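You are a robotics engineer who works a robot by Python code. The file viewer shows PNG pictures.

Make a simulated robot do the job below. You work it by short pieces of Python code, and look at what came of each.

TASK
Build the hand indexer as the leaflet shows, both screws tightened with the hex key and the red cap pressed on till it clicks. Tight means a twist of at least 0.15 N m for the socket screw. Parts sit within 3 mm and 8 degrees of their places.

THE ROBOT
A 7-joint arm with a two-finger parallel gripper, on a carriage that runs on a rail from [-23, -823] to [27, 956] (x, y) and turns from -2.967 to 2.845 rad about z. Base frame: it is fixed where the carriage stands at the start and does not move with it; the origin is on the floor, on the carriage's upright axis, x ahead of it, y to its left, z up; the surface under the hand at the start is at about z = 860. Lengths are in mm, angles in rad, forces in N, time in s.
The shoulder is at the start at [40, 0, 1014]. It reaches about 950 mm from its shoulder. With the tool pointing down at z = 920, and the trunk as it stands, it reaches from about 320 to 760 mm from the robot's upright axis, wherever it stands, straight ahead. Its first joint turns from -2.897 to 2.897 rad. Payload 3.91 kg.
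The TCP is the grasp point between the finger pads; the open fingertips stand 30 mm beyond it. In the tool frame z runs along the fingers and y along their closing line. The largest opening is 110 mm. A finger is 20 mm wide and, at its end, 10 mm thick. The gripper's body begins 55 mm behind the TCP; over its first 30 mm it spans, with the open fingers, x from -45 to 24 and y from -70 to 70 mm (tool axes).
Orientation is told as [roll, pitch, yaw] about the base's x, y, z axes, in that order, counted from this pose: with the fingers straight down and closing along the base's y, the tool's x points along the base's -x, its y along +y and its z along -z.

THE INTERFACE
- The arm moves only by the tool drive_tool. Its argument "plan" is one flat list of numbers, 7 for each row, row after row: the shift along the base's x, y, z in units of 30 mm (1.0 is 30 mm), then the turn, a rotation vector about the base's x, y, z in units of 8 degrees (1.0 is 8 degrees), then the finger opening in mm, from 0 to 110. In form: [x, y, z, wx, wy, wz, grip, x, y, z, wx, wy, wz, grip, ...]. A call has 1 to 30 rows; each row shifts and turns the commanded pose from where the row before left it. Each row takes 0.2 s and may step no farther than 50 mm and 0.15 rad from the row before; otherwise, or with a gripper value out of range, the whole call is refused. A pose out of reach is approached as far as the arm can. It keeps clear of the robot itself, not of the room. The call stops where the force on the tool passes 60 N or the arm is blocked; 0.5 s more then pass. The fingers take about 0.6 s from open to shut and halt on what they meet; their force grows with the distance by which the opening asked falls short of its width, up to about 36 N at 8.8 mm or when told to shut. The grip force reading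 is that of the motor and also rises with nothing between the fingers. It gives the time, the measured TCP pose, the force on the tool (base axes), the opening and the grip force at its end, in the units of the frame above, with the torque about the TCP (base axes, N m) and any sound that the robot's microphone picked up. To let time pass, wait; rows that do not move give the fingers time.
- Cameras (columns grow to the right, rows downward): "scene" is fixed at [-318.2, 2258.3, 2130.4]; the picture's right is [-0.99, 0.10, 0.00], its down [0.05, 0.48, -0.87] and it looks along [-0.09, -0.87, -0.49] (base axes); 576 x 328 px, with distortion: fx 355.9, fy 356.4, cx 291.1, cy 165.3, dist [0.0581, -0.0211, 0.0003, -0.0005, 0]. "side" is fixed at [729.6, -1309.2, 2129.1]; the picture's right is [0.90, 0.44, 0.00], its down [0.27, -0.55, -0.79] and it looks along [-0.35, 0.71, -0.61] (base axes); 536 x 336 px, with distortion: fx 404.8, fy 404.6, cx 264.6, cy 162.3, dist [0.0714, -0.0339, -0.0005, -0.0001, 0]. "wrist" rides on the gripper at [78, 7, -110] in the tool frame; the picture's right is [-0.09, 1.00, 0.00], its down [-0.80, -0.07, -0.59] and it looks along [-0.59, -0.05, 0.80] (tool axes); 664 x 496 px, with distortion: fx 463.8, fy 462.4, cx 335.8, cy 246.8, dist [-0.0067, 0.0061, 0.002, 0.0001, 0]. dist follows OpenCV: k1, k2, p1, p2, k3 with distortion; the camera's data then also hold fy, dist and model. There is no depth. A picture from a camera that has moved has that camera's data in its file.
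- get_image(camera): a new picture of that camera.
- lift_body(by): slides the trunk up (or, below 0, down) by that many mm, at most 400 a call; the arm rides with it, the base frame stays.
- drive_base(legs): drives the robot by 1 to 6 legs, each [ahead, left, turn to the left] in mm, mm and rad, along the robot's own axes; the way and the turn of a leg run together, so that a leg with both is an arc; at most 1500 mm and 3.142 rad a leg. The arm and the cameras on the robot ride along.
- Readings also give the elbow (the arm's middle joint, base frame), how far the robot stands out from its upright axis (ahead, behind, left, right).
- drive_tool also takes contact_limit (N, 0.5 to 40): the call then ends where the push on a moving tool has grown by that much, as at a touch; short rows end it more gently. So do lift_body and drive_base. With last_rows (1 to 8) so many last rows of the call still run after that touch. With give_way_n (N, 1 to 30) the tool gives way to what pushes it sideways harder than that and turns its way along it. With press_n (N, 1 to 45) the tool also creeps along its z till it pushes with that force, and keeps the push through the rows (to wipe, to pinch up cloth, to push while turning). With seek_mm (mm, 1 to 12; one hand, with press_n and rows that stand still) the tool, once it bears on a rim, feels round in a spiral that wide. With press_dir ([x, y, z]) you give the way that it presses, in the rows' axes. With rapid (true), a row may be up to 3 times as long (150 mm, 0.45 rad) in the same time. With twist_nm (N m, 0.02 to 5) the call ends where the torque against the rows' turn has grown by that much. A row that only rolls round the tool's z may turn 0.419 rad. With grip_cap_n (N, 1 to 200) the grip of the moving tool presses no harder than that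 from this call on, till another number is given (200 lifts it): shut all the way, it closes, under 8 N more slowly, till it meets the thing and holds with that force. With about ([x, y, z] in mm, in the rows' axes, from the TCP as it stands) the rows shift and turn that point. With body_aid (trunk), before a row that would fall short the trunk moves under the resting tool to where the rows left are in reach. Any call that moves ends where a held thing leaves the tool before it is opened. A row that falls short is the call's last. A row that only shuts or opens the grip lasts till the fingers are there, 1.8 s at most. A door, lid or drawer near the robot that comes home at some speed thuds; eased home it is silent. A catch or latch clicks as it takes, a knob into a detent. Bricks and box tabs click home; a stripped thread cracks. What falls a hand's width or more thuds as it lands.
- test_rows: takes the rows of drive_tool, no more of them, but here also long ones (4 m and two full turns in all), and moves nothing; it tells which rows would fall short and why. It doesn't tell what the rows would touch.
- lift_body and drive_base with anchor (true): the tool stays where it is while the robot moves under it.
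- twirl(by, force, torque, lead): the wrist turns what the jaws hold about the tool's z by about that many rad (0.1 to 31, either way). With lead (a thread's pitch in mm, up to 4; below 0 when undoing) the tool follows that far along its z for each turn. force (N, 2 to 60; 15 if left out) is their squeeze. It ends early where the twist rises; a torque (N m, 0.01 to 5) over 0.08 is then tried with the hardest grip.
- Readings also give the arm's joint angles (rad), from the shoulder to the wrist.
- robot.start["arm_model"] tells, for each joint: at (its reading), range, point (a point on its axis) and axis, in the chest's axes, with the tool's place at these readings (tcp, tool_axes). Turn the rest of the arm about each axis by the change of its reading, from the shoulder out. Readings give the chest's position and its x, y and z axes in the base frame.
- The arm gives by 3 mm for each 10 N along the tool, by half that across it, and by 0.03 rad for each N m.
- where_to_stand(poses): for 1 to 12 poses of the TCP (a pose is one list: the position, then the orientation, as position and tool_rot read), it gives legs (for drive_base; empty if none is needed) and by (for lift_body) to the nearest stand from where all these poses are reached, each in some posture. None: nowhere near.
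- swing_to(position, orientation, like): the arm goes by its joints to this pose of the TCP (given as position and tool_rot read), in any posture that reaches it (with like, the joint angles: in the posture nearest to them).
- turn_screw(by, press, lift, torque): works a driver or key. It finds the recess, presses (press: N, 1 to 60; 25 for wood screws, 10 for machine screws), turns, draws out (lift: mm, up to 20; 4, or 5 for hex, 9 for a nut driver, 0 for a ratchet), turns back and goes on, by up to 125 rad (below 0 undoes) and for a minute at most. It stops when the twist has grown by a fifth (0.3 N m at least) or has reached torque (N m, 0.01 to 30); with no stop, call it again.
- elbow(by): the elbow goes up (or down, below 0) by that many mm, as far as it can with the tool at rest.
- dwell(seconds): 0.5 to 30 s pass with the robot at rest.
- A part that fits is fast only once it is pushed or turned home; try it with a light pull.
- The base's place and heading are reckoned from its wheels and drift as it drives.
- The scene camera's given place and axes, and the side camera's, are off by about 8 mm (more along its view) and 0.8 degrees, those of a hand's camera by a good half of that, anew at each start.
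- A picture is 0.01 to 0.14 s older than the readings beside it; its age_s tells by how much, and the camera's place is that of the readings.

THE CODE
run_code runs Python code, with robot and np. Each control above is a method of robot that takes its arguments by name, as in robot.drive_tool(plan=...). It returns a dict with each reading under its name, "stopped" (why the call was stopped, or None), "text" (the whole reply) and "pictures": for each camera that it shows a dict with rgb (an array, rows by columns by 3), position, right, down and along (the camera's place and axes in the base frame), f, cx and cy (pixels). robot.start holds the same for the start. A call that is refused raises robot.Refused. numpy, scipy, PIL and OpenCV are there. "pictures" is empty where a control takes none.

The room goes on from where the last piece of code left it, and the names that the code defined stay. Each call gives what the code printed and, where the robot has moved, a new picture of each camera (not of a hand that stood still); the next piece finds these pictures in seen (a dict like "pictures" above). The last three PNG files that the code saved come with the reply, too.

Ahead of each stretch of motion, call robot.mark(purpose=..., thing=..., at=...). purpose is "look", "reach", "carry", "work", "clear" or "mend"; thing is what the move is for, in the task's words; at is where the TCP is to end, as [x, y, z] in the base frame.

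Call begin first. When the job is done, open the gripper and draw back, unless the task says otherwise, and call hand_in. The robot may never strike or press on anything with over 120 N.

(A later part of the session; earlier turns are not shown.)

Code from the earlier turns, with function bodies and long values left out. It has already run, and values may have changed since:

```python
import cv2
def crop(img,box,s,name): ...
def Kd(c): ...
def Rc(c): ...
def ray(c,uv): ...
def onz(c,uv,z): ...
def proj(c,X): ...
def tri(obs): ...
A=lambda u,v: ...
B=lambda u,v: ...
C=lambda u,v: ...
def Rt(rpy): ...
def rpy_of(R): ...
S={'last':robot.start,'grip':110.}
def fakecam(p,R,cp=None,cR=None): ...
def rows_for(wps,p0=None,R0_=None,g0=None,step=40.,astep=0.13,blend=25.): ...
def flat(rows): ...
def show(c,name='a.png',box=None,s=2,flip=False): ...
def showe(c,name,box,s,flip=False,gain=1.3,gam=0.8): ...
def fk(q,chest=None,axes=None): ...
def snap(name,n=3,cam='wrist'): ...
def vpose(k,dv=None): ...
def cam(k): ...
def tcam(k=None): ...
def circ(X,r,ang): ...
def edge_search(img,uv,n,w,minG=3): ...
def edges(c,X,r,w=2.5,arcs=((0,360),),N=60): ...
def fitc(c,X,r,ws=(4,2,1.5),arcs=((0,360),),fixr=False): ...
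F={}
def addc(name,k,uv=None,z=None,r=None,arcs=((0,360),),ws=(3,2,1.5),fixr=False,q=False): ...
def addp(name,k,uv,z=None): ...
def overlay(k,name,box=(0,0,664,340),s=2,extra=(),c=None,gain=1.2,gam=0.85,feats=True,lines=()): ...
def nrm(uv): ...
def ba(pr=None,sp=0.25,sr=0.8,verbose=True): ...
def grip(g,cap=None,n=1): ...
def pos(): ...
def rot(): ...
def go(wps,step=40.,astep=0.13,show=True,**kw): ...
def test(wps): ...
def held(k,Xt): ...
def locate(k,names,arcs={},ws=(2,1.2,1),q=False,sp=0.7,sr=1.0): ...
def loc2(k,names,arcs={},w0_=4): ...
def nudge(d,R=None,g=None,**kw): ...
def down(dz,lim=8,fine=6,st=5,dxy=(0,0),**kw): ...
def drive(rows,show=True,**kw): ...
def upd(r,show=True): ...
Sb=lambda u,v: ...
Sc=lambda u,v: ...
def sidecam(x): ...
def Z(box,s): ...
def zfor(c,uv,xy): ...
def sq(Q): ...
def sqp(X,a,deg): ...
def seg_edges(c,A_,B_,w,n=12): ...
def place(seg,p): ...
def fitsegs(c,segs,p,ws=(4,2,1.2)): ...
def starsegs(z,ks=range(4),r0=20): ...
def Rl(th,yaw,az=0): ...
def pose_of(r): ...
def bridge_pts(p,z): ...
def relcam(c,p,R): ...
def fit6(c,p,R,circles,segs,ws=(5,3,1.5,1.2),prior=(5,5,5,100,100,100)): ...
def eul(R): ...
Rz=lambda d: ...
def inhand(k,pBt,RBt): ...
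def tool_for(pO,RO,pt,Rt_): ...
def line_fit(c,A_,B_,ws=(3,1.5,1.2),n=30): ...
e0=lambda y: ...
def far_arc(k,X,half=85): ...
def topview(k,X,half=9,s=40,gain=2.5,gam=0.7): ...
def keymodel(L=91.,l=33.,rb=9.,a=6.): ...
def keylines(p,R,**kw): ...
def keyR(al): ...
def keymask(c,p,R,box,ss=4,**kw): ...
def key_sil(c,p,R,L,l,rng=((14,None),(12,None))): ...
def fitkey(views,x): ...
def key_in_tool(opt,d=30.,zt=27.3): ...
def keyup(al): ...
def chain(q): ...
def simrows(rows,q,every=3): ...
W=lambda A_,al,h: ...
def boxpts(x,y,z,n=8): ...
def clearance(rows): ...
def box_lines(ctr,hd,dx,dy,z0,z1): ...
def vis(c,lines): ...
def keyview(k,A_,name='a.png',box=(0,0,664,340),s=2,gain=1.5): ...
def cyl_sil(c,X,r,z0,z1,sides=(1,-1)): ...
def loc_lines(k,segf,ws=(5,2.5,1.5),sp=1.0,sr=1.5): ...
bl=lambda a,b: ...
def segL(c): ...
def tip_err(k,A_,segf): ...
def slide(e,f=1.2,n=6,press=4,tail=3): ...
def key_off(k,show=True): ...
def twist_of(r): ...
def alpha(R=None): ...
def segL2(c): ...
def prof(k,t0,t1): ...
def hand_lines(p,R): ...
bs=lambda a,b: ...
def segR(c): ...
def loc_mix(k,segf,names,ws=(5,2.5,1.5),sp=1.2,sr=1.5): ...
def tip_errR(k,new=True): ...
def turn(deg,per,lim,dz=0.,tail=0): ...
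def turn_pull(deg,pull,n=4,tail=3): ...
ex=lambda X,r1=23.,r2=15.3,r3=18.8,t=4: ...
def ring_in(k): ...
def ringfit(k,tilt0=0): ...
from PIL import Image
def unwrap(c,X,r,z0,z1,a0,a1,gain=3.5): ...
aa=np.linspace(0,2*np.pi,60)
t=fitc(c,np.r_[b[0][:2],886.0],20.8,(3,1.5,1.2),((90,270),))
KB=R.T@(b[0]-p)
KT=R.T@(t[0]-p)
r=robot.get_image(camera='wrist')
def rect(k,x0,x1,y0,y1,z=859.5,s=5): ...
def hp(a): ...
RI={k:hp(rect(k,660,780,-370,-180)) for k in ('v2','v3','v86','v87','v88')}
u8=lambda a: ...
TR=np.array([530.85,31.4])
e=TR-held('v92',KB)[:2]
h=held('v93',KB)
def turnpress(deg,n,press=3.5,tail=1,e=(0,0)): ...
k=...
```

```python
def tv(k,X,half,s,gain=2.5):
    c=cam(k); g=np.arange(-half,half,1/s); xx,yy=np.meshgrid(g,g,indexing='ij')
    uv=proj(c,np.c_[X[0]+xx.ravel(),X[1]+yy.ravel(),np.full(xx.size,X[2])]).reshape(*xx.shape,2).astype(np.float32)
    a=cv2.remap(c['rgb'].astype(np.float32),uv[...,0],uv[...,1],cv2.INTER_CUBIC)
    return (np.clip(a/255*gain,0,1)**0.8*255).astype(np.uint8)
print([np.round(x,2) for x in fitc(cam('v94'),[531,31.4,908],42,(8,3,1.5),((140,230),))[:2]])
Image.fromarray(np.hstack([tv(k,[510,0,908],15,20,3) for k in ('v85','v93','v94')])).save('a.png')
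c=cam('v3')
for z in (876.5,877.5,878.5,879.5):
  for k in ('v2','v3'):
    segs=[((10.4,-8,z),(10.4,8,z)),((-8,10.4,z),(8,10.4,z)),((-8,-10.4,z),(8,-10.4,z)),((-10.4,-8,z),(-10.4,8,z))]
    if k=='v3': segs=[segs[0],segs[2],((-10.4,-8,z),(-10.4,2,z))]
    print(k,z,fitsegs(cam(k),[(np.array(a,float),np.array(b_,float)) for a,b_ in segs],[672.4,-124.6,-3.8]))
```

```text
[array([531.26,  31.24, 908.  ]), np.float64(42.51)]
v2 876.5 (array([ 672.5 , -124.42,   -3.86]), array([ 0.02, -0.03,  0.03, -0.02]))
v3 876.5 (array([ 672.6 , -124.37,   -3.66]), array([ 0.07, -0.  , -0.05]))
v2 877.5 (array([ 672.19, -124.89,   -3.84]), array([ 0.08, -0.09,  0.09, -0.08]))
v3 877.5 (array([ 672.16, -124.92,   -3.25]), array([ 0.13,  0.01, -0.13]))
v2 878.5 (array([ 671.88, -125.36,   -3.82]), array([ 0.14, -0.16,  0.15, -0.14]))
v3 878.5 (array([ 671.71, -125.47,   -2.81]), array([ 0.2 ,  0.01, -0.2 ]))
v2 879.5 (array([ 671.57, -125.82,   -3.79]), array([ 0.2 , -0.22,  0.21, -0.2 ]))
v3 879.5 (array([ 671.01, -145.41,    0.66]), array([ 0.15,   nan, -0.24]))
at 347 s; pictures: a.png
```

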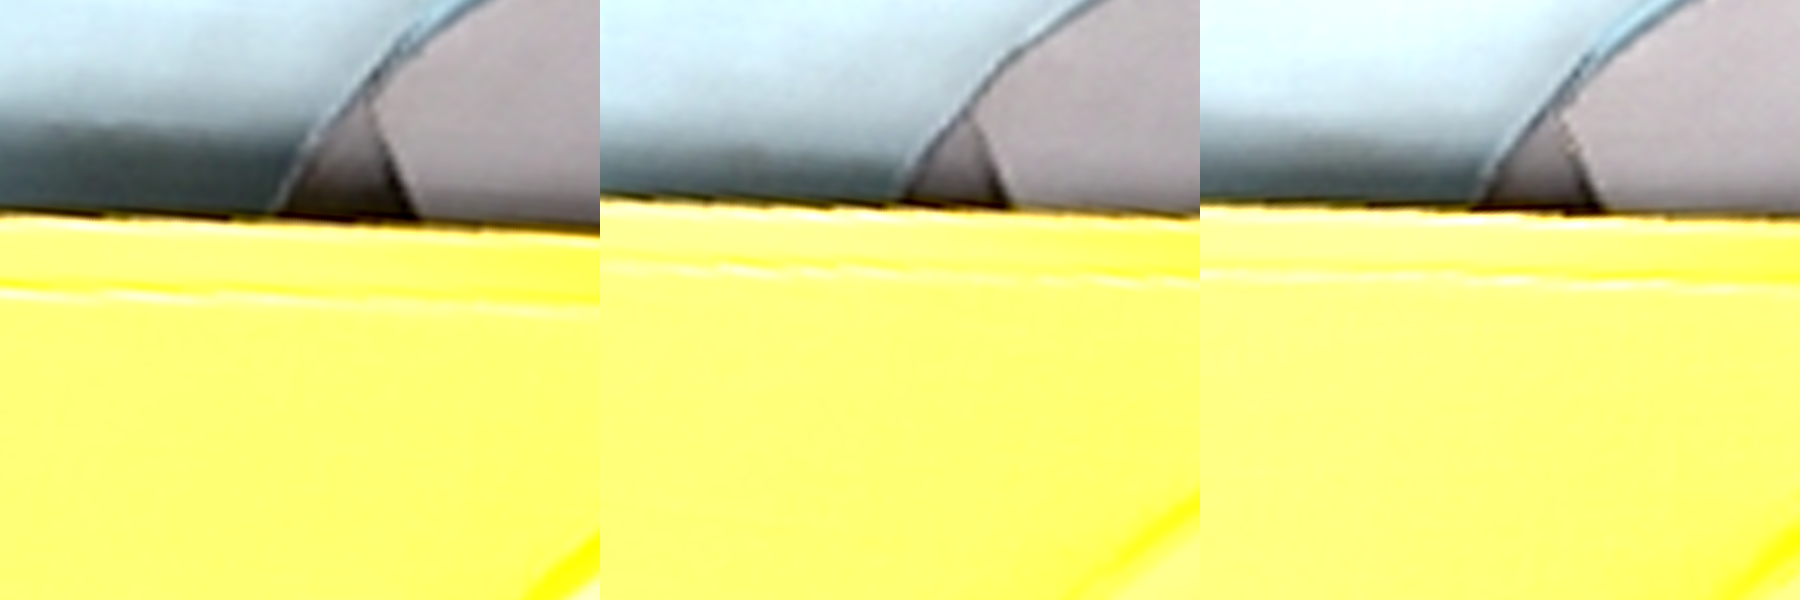

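```python
def kst(k,lm=('stud','bdowR')):
    snap(k); 
    locate(k,list(lm),{},ws=(4,2.5,1.5),q=True,sr=2.5); locate(k,list(lm),{},ws=(1.2,1),sr=2.5)
    h=held(k,KB); print('   knob',h,np.round(np.degrees(rpy_of(vpose(k)[1])),2)); return h
h=held('v94',KB); e=TR-h[:2]
slide(e,f=1.0,n=4,press=3,tail=2)
k='v95'; h=kst(k)
if h[2]>956:
    turnpress(7,5,press=3,e=0.5*(TR-h[:2]))
    k='v96'; h=kst(k)
overlay(k,'a.png',gain=1.6,extra=[circ(held(k,KB),23.1,aa),circ(held(k,KT),t[1],aa)])
```

```text
t 347.9 p [530.76  31.65 991.05] rpy(mrad) [  3.   3. 127.] F [0.1, 1.2, 3.3] T [0.04, 0.02, -0.01] gap 46.0 gf 35.9 stop None {'mean force': [-0.93, 0.17, 2.59]}
v95 dv [ 0.33 -0.19  0.2  -0.51 -0.31  0.24] cost 2.1
   knob [530.82  31.52 957.66] [0.16 0.16 7.27]
t 349.4 p [530.93  32.01 991.14] rpy(mrad) [  0.   0. 243.] F [0.1, -0.2, 2.7] T [0.04, 0.01, -0.03] gap 46.0 gf 35.8 stop None {}
v96 dv [ 0.17 -0.49  0.09  0.53  0.28 -2.09] cost 3.0
   knob [530.93  31.51 957.64] [ 0.06  0.02 13.78]
at 349 s; pictures: scene, wrist, side, a.png
```

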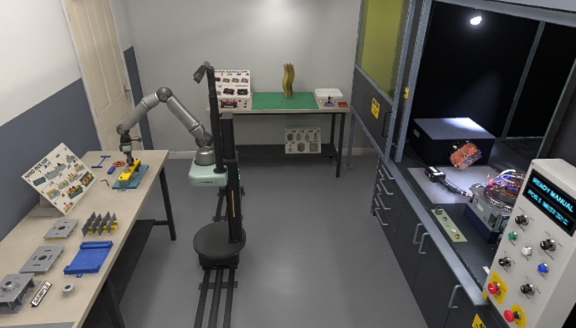

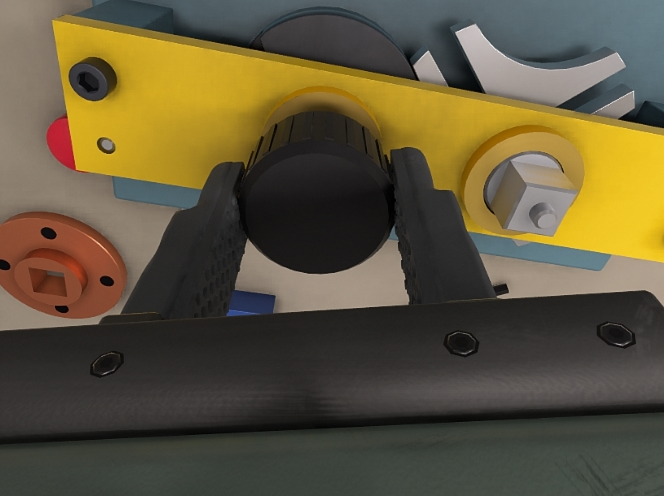

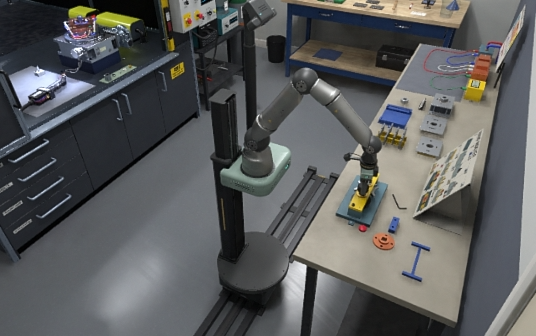

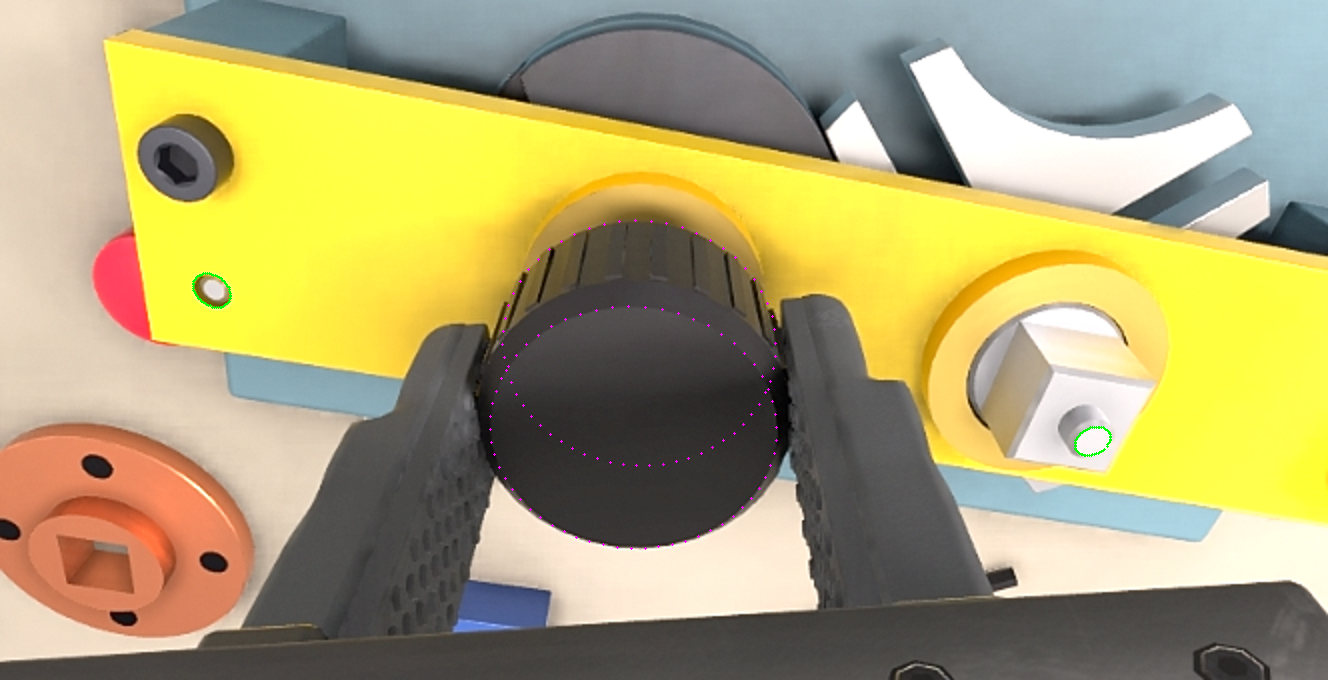

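```python
for i in range(2):
    turnpress(15,7,press=3,tail=0)
    if pos()[2]<990.0: break
k='v97'; h=kst(k,('bdowR',))
overlay(k,'a.png',gain=1.6,extra=[circ(held(k,KB),23.1,aa),circ(held(k,KT),t[1],aa),circ(F['stud']['X'],3,aa),circ([531.67,31.45,938.4],23.2,aa)])
```

```text
t 351.2 p [530.87  32.07 991.24] rpy(mrad) [  2.   1. 509.] F [0.8, 0.1, 3.5] T [0.0, 0.0, 0.0] gap 46.0 gf 36.0 stop None {}
t 353.1 p [530.61  31.49 991.37] rpy(mrad) [  4.  -4. 770.] F [0.7, 0.1, 2.3] T [0.06, -0.06, -0.01] gap 46.0 gf 35.5 stop None {}
v97 dv [-0.12 -0.03 -0.02  0.04  0.1  -0.13] cost 0.7
   knob [530.4   31.53 957.75] [ 0.21 -0.25 44.14]
at 353 s; pictures: scene, wrist, side, a.png
```

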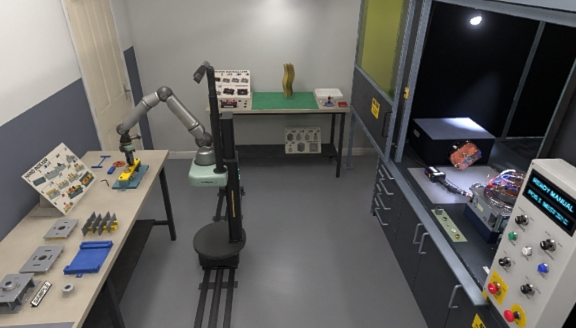

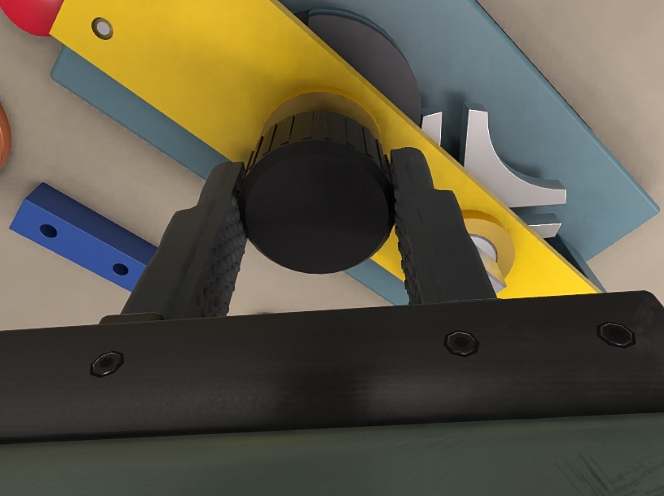

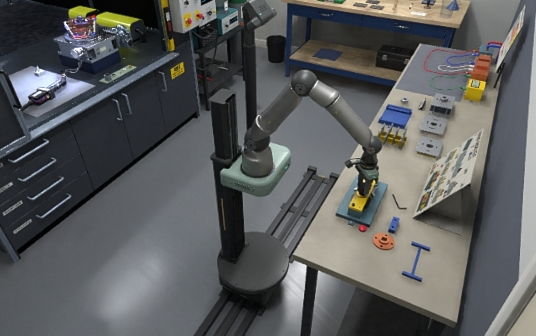

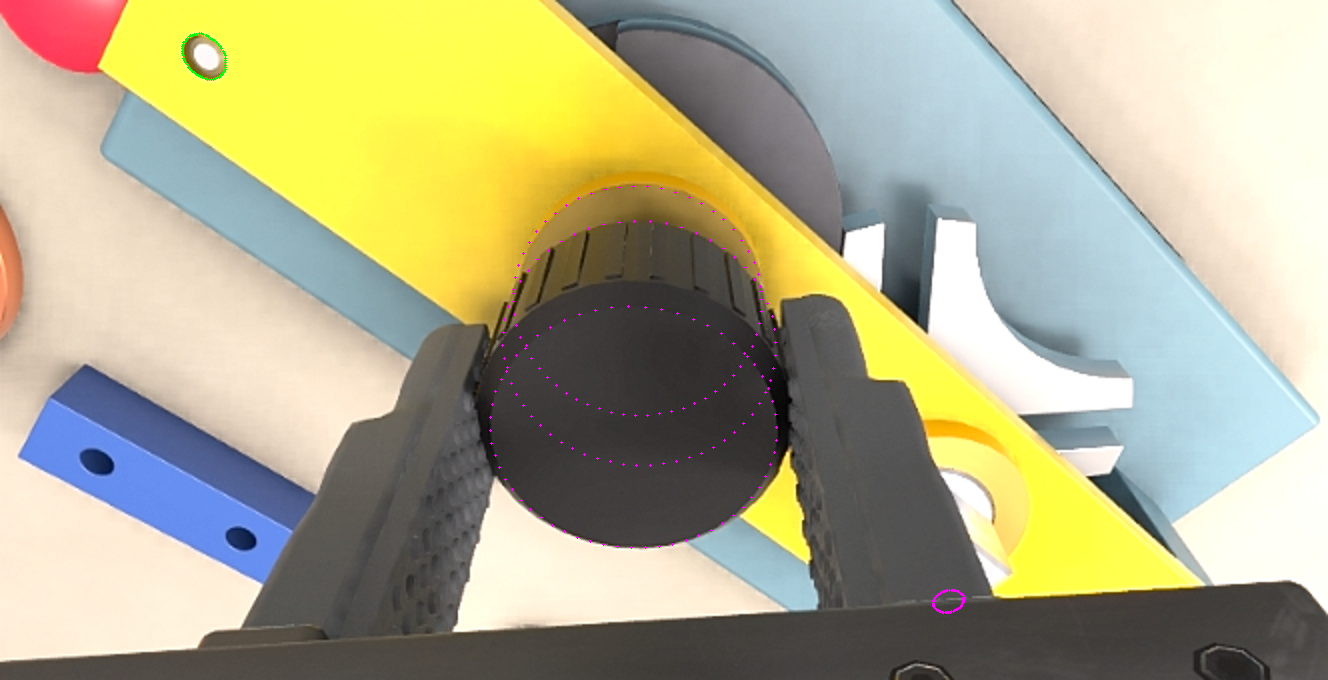

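```python
for z in (938.4,939.4,940.4):
    print(z)
    for k,a in (('v85',180),('v93',178),('v96',194),('v97',224)):
        X,r_,e_,sd_=fitc(cam(k),[531.6-(z-938.4)*.5,31.4,z],23.0,(2.5,1.5,1),((a-55,a+55),))
        X2=fitc(cam(k),X,22.9-(z-938.4)*0.135,(1.5,1),((a-55,a+55),),fixr=True)[0]
        print('  ',k,X,round(r_,2),X2,round(sd_,2))
Image.fromarray(np.hstack([tv(k,[510,0,908],15,20,3) for k in ('v85','v96','v97')])).save('a.png')
```

```text
938.4
   v85 [531.32  31.43 938.4 ] 22.88 [531.34  31.43 938.4 ] 0.11
   v93 [530.99  31.35 938.4 ] 22.86 [531.04  31.35 938.4 ] 0.12
   v96 [530.89  31.32 938.4 ] 22.76 [531.05  31.35 938.4 ] 0.13
   v97 [530.61  31.31 938.4 ] 22.81 [530.69  31.37 938.4 ] 0.12
939.4
   v85 [530.81  31.5  939.4 ] 22.74 [530.84  31.5  939.4 ] 0.11
   v93 [530.54  31.45 939.4 ] 22.72 [530.59  31.44 939.4 ] 0.12
   v96 [530.44  31.29 939.4 ] 22.62 [530.6   31.31 939.4 ] 0.13
   v97 [530.23  31.04 939.4 ] 22.67 [530.31  31.11 939.4 ] 0.12
940.4
   v85 [530.3   31.57 940.4 ] 22.61 [530.33  31.57 940.4 ] 0.11
   v93 [530.09  31.54 940.4 ] 22.58 [530.15  31.54 940.4 ] 0.12
   v96 [529.98  31.25 940.4 ] 22.48 [530.15  31.28 940.4 ] 0.13
   v97 [529.85  30.78 940.4 ] 22.53 [529.94  30.85 940.4 ] 0.12
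at 353 s; pictures: a.png
```

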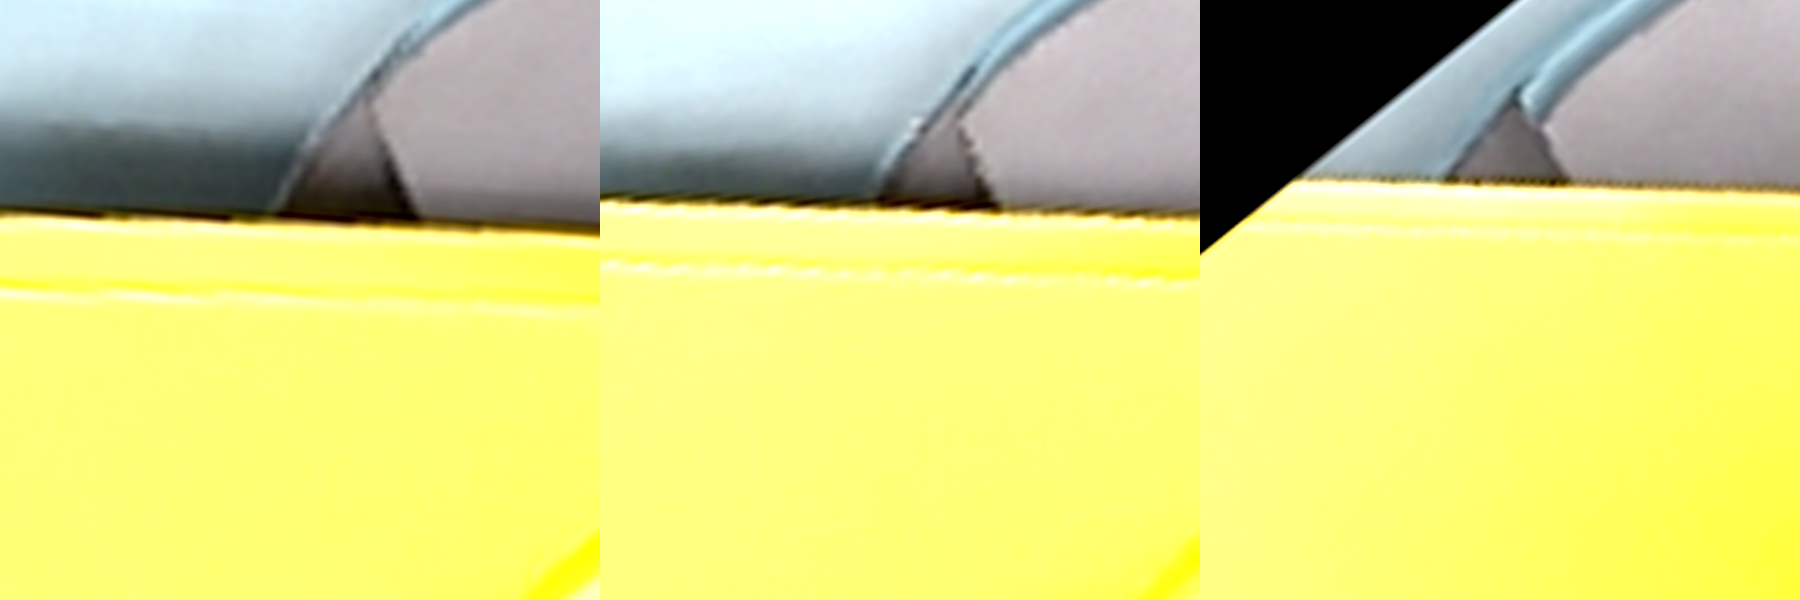

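```python
for i in range(3):
    turnpress(15,8,press=3,tail=0,e=(0.25,-0.1) if i==0 else (0,0))
    if pos()[2]<990.2: break
k='v98'; snap(k)
print(held(k,KB),np.degrees(rpy_of(vpose(k)[1])))
overlay(k,'a.png',gain=1.6,extra=[circ(held(k,KB),23.1,aa),circ(held(k,KT),t[1],aa),circ([530.9,31.35,938.4],22.9,aa)])
```

```text
t 355.1 p [530.47  31.98 988.35] rpy(mrad) [   1.    1. 1031.] F [0.1, -0.1, -0.9] T [-0.01, 0.01, 0.01] gap 46.0 gf 36.0 stop None {}
[530.33  31.83 954.76] [ 0.08  0.06 59.09]
at 355 s; pictures: scene, wrist, side, a.png
```

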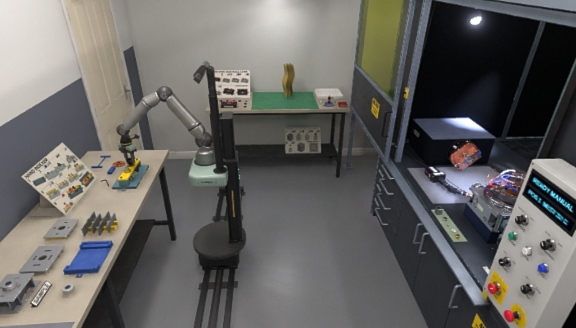

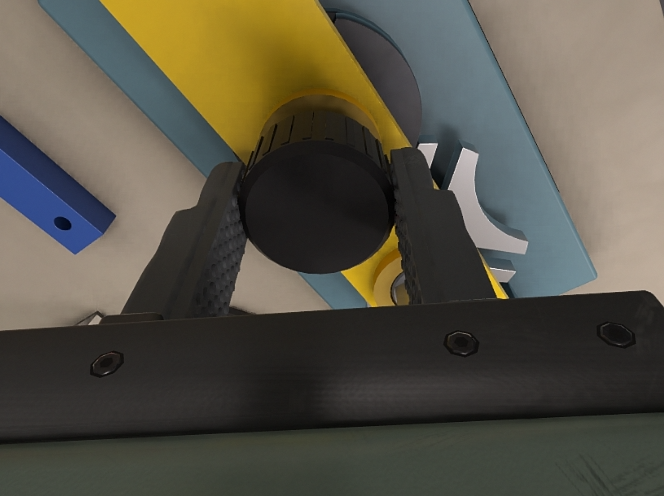

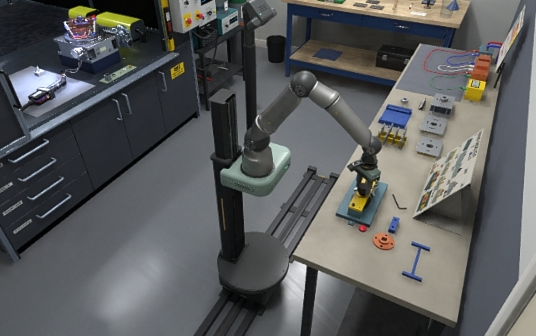

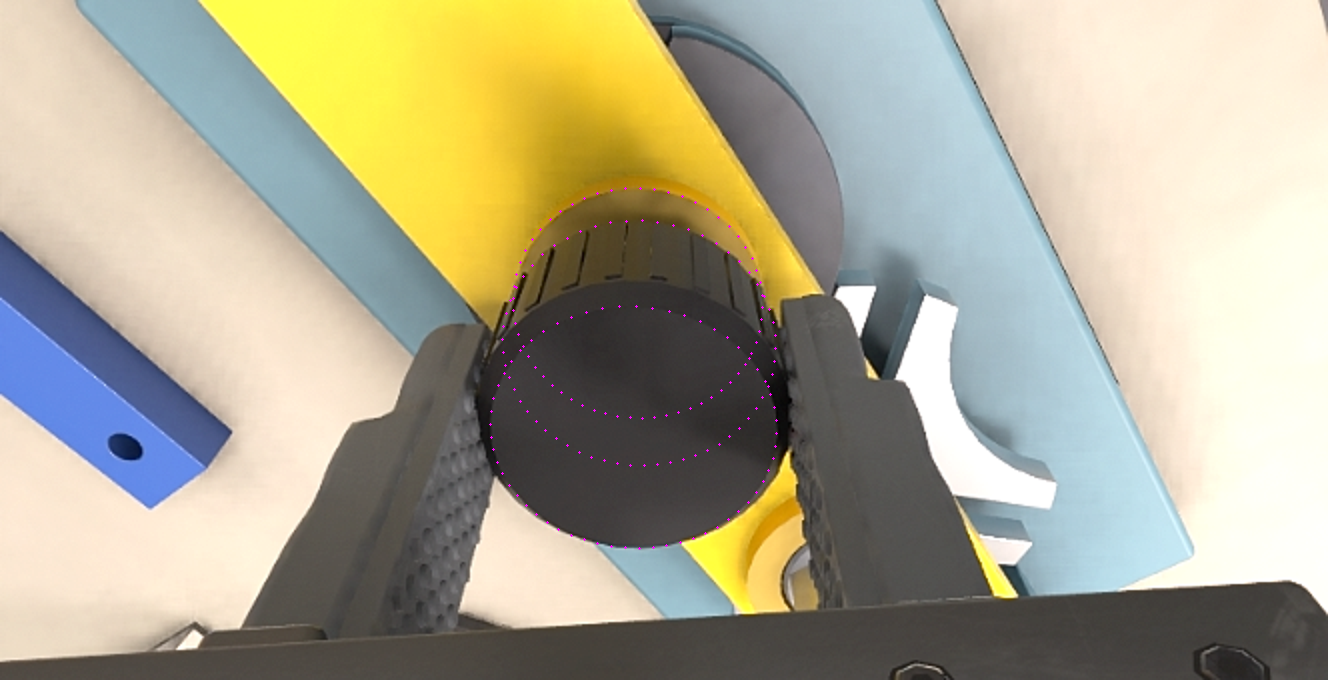

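```python
down(19,lim=8,fine=6,st=4.4)
k='v99'; snap(k)
print(held(k,KB),np.degrees(rpy_of(vpose(k)[1])))
overlay(k,'a.png',gain=1.6,extra=[circ(held(k,KB),23.1,aa),circ(held(k,KT),t[1],aa),circ([530.9,31.35,938.4],22.9,aa)])
Image.fromarray(np.hstack([tv(k,[510,0,910],15,20,3) for k in ('v85','v97','v99')])).save('b.png')
```

```text
t 357.2 p [530.99  32.07 973.49] rpy(mrad) [   2.    1. 1031.] F [-1.1, -0.4, 0.6] T [0.01, -0.01, -0.03] gap 46.0 gf 35.4 stop stopped in row 7: the force on the tool changed by as much as was asked; the commanded pose now lies on the row's line, as far along as the tool got {}
[530.86  31.93 939.9 ] [ 0.09  0.04 59.09]
at 357 s; pictures: scene, wrist, side, a.png, b.png
```

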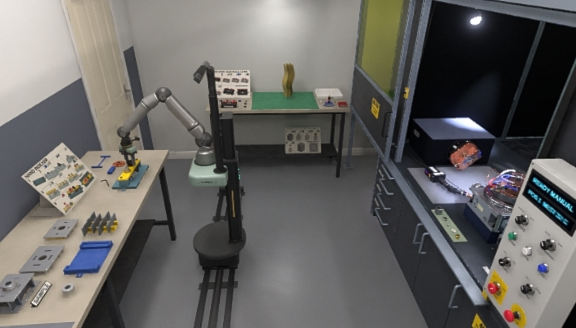

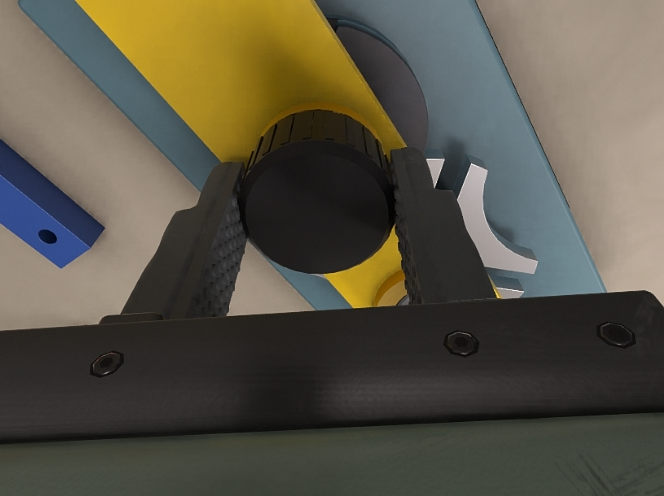

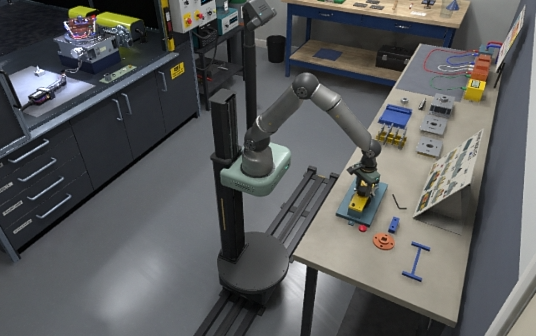

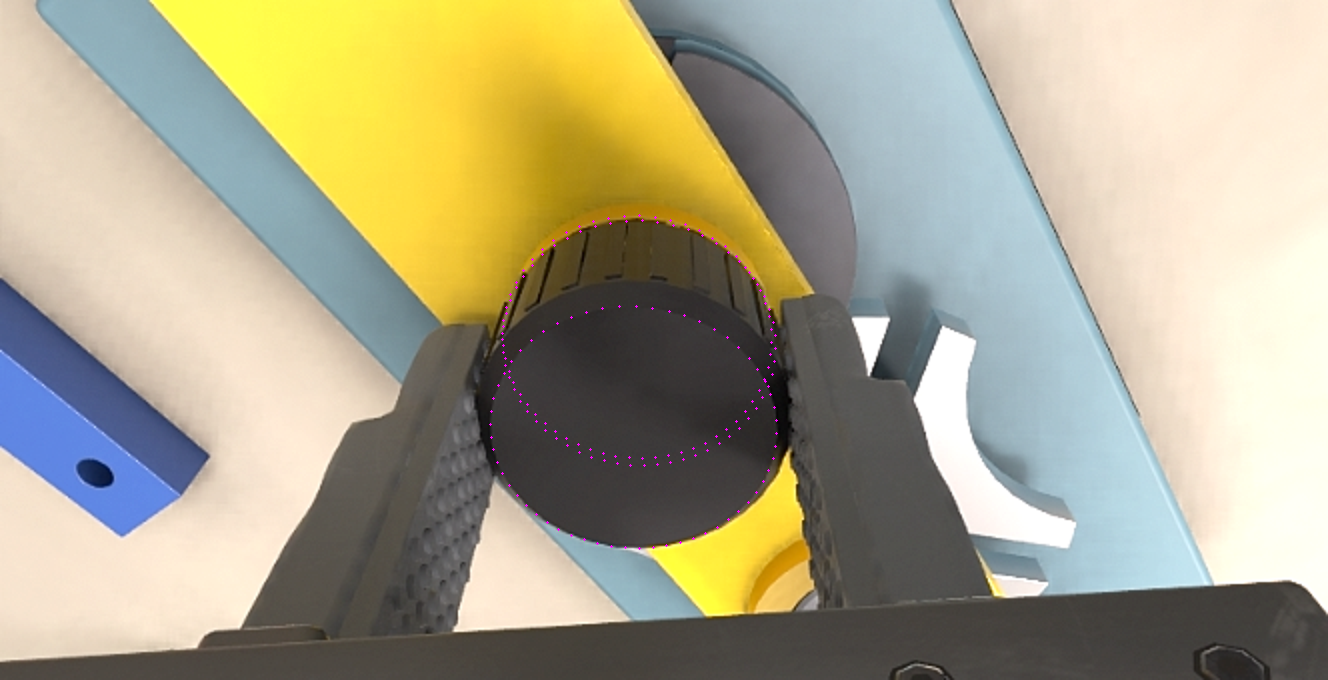

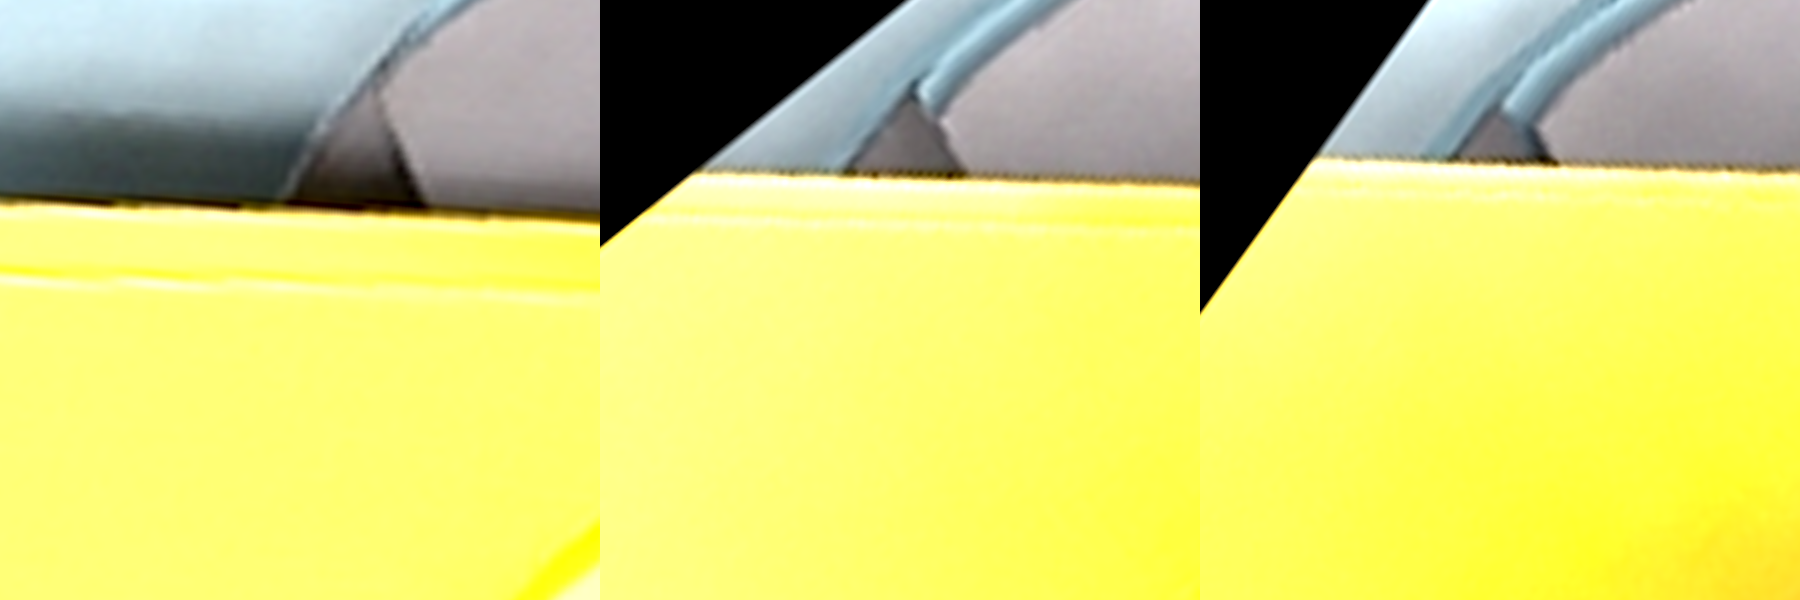

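```python
drive([[0,0,0,0,0,-3/8,0]])
robot.mark(purpose='clear',thing='black knob',at=[531,31,1004])
grip(57)
snap('v100')
p0=S['cp'].copy()
robot.mark(purpose='reach',thing='orange dial',at=[672.5,-124.5,899])
go([(p0+[0,0,33],None,60),((560,0,1010),(0.002,-0.001,0.72),62),((630,-80,985),(0.002,-0.001,0.2),62),((672.0,-124.2,922),(0.002,-0.001,-0.070),62)],step=34)
snap('v101')
c=cam('v101'); print(vpose('v101')[0])
DX=np.array([672.5,-124.45,876.5])
overlay('v101','a.png',box=(150,0,510,300),s=3.6,gain=1.3,extra=[circ(DX,22.5,aa)]+[circ(F[n]['X'],4.5,aa) for n in ('dotF','dotB','dotL','dotR')],lines=[sqp(DX,20.8,-3.85)])
```

```text
t 357.6 p [530.81  32.02 973.24] rpy(mrad) [  3.  -1. 982.] F [0.8, -0.5, 0.3] T [0.05, -0.02, 0.07] gap 46.0 gf 35.8 stop None {}
t 358.5 p [530.81  32.02 973.24] rpy(mrad) [  3.  -0. 979.] F [-0.3, -0.9, -0.2] T [0.03, 0.01, 0.04] gap 56.8 gf 0.0 stop None {'mean force': [-0.1, -0.21, 0.21]}
t 361.4 p [ 669.49 -124.68  921.73] rpy(mrad) [  5.   3. -65.] F [-1.3, 0.7, -1.0] T [0.01, -0.01, 0.0] gap 62.8 gf 0.0 stop None {}
[ 669.49 -124.68  921.73]
at 361 s; pictures: scene, wrist, side, a.png
```

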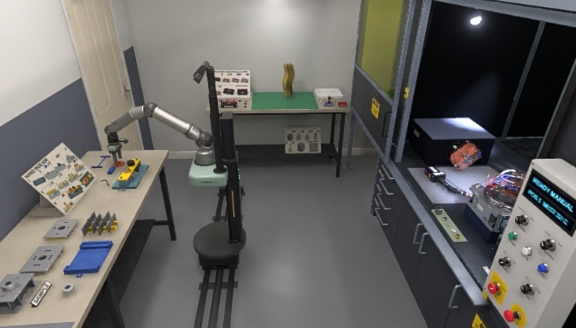

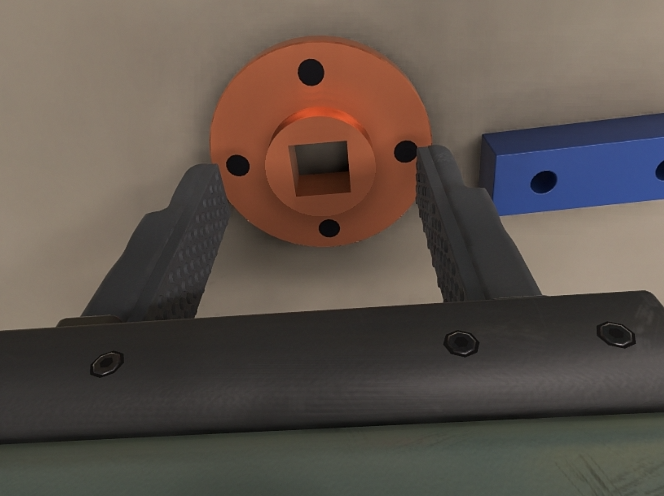

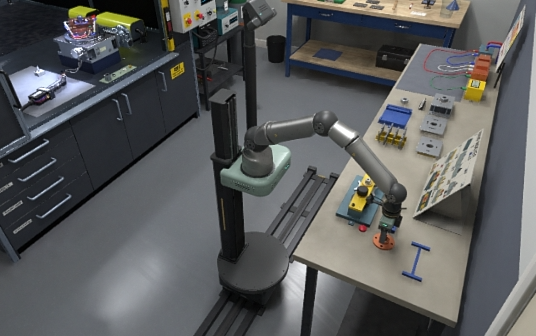

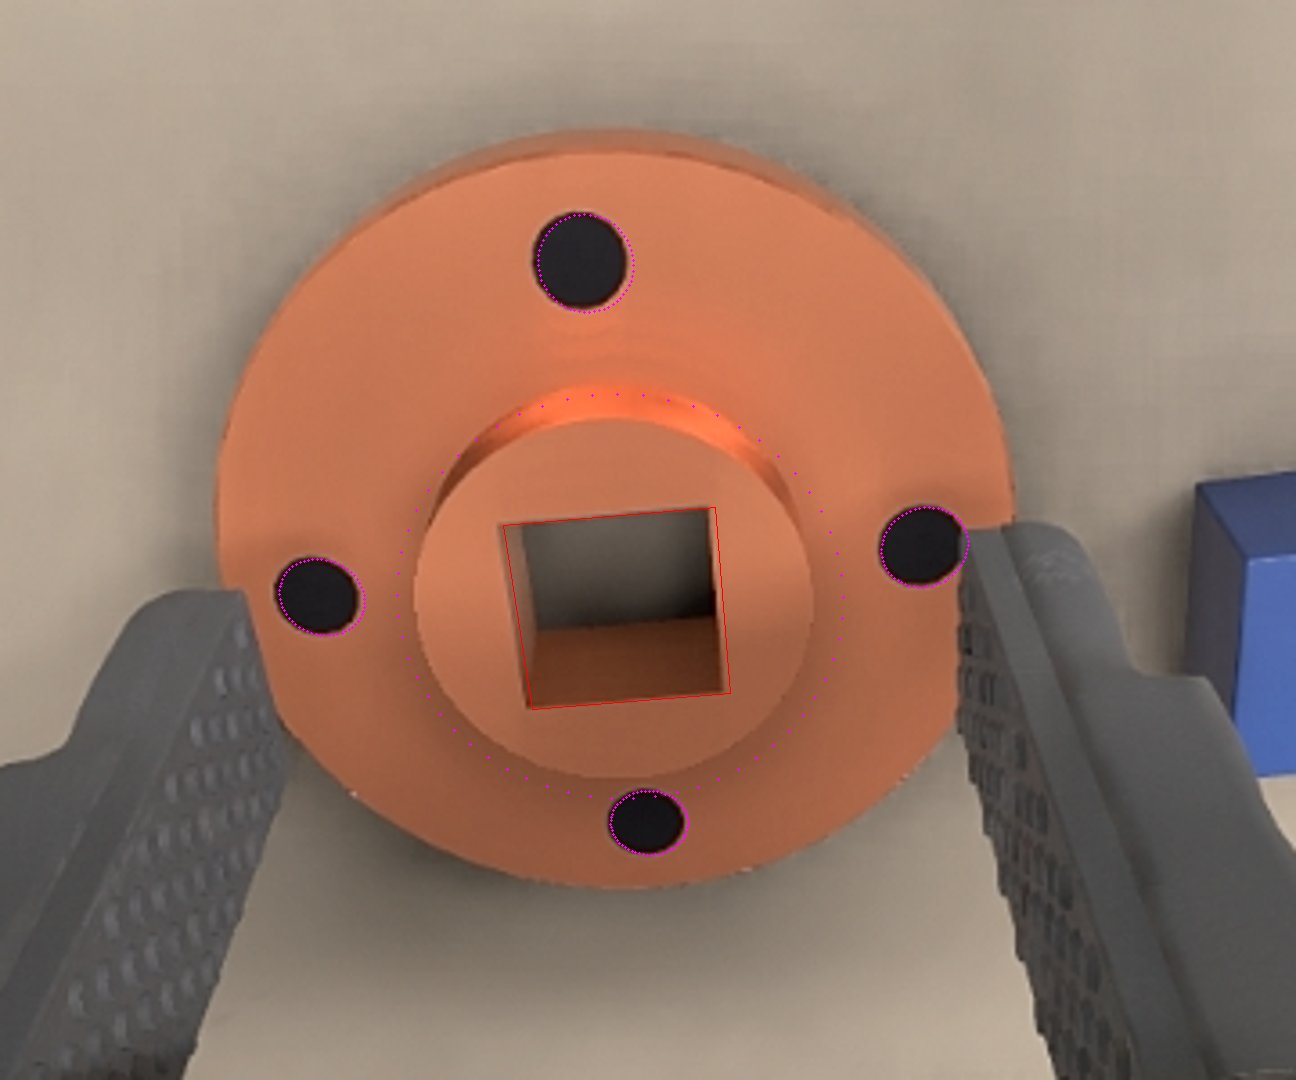

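```python
loc2('v101',['dotF','dotB','dotR'])
c=cam('v101')
DC=np.mean([F[n]['X'] for n in ('dotF','dotB','dotL','dotR')],0); print(DC)
for z in (876.5,877.5): print([np.round(x,2) for x in fitc(c,np.r_[DC[:2],z],20,(3,2,1.2))[:2]])
e=DC[:2]-vpose('v101')[0][:2]; print(e)
go([((S['cp'][0]+0.55*e[0],S['cp'][1]+0.5*e[1],899.4),(0.001,-0.002,-0.071),50)],step=12,contact_limit=8)
snap('v102'); loc2('v102',['dotF'],w0_=5); print(vpose('v102')[0])
overlay('v102','a.png',box=(150,0,510,300),s=3.6,gain=1.3,extra=[circ(np.r_[DC[:2],877],20,aa)]+[circ(F[n]['X'],4.5,aa) for n in ('dotF','dotB','dotL','dotR')],lines=[sqp(np.r_[DC[:2],877],20.8,-3.85)])
```

```text
v101 dv [ 0.43  0.52 -0.17  0.07 -0.   -0.48] cost 3.8
[ 672.41 -124.58  867.52]
[array([ 672.57, -124.6 ,  876.5 ]), np.float64(20.05)]
[array([ 672.08, -124.49,  877.5 ]), np.float64(19.92)]
[ 2.49 -0.42]
t 363.0 p [ 672.43 -125.17  899.7 ] rpy(mrad) [ -4.   2. -65.] F [0.5, 0.4, 0.0] T [0.05, 0.0, 0.01] gap 49.0 gf 0.1 stop None {}
v102 dv [-0.34  0.74 -0.06  0.05  0.01 -0.05] cost 2.2
[ 672.09 -124.43  899.63]
at 363 s; pictures: scene, wrist, side, a.png
```

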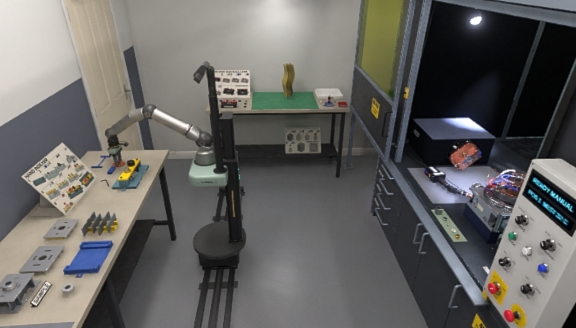

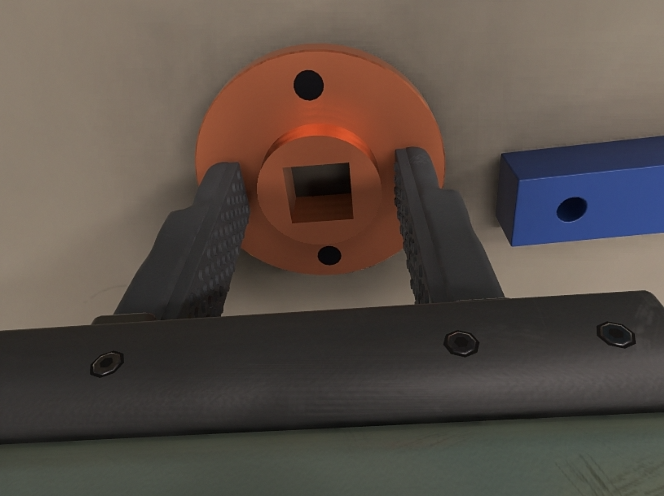

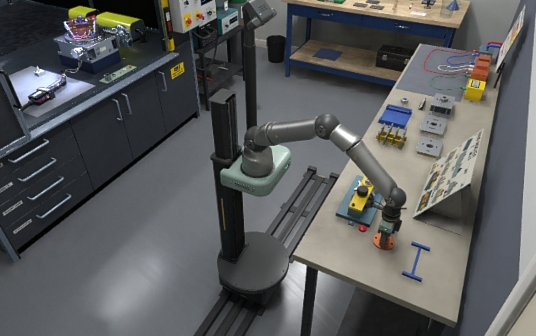

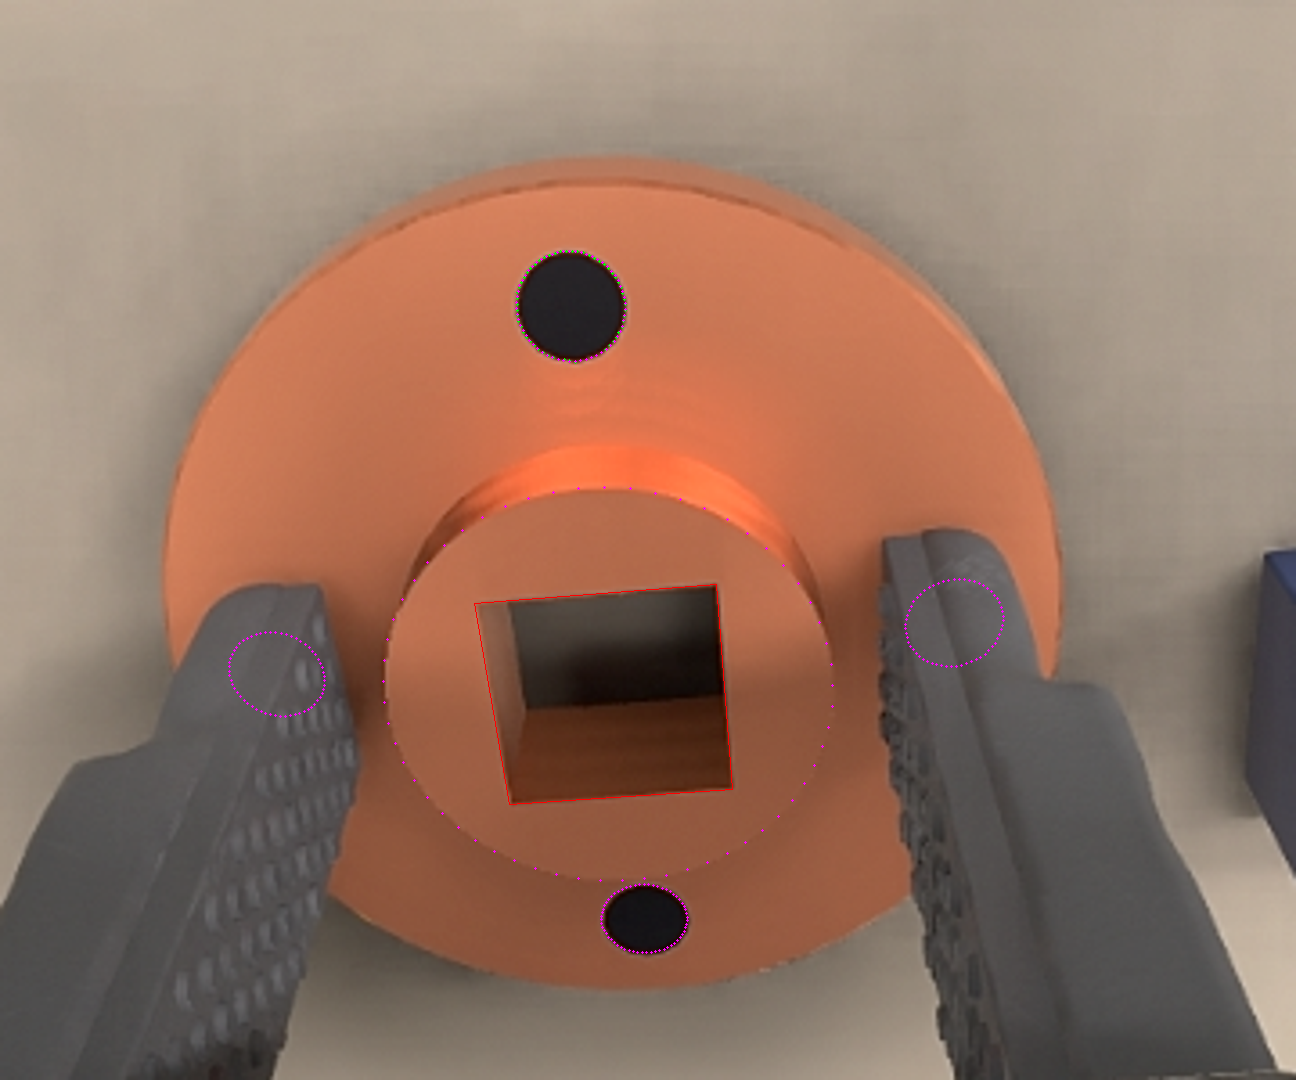

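```python
drive([[0,0,-0.7/30,0,0,0,45],[0,0,0,0,0,0,0]])
snap('v103'); c=cam('v103'); p,R=vpose('v103')
zt=17.8
DCIR=[((0,0,zt),20.0,((0,360),)),((-32,0,8.3),4.5,((0,360),)),((32,0,8.3),4.5,((-130,130),))]
DSEG=[((10.4,-8,zt),(10.4,8,zt)),((-8,10.4,zt),(8,10.4,zt)),((-8,-10.4,zt),(8,-10.4,zt)),((-10.4,-8,zt),(-10.4,8,zt))]
pD,RD,res=fit6(c,np.r_[p[:2],859.2],Rz(-3.85),DCIR,DSEG,prior=(5,5,2,5,5,100)); print(pD,eul(RD),res)
pDt,RDt=R.T@(pD-p),R.T@RD; print(pDt)
robot.mark(purpose='carry',thing='orange dial',at=[533,111.4,979.5])
go([((667,-116,942),None,0),((622,-12,1008),(0.0,-0.001,-0.05),0),((545,100,1019),(-0.001,-0.001,-0.033),0),((533.3,111.4,1009),(-0.001,-0.001,-0.031),0)],step=34)
snap('v104'); c=cam('v104'); p,R=vpose('v104')
pD,RD,res=fit6(c,p+R@pDt,R@RDt,DCIR,DSEG,ws=(2,1.5,1.2),prior=(5,5,2,30,30,100)); print(pD,eul(RD),res,R.T@(pD-p))
overlay('v104','a.png',extra=[circ(F[n]['X'],F[n]['r'],aa) for n in ('stud','bdowL','boltL')])
```

```text
t 363.9 p [ 671.66 -124.29  898.23] rpy(mrad) [ -3.   4. -64.] F [0.4, 0.1, 0.2] T [-0.02, 0.1, -0.03] gap 39.5 gf 35.8 stop None {}
[ 672.09 -124.54  858.11] [ 0.02 -0.14 -3.66] [(81, -0.01, 0.11), (90, -0.01, 0.04), (65, 0.02, 0.06), (20, 0.08, 0.05), (20, -0.03, 0.04), (20, 0.04, 0.04), (20, -0.06, 0.05)]
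[-0.59 -0.11 40.12]
t 367.0 p [ 532.62  110.01 1009.2 ] rpy(mrad) [  3.   4. -33.] F [0.1, -0.2, -4.1] T [0.01, -0.02, 0.01] gap 39.5 gf 36.1 stop None {}
[533.14 110.   968.94] [ 0.35 -0.27 -1.9 ] [(82, -0.0, 0.11), (90, 0.0, 0.04), (65, 0.01, 0.04), (20, 0.05, 0.05), (20, 0.0, 0.05), (20, 0.02, 0.04), (18, -0.06, 0.05)] [-0.67 -0.13 40.25]
at 367 s; pictures: scene, wrist, side, a.png
```

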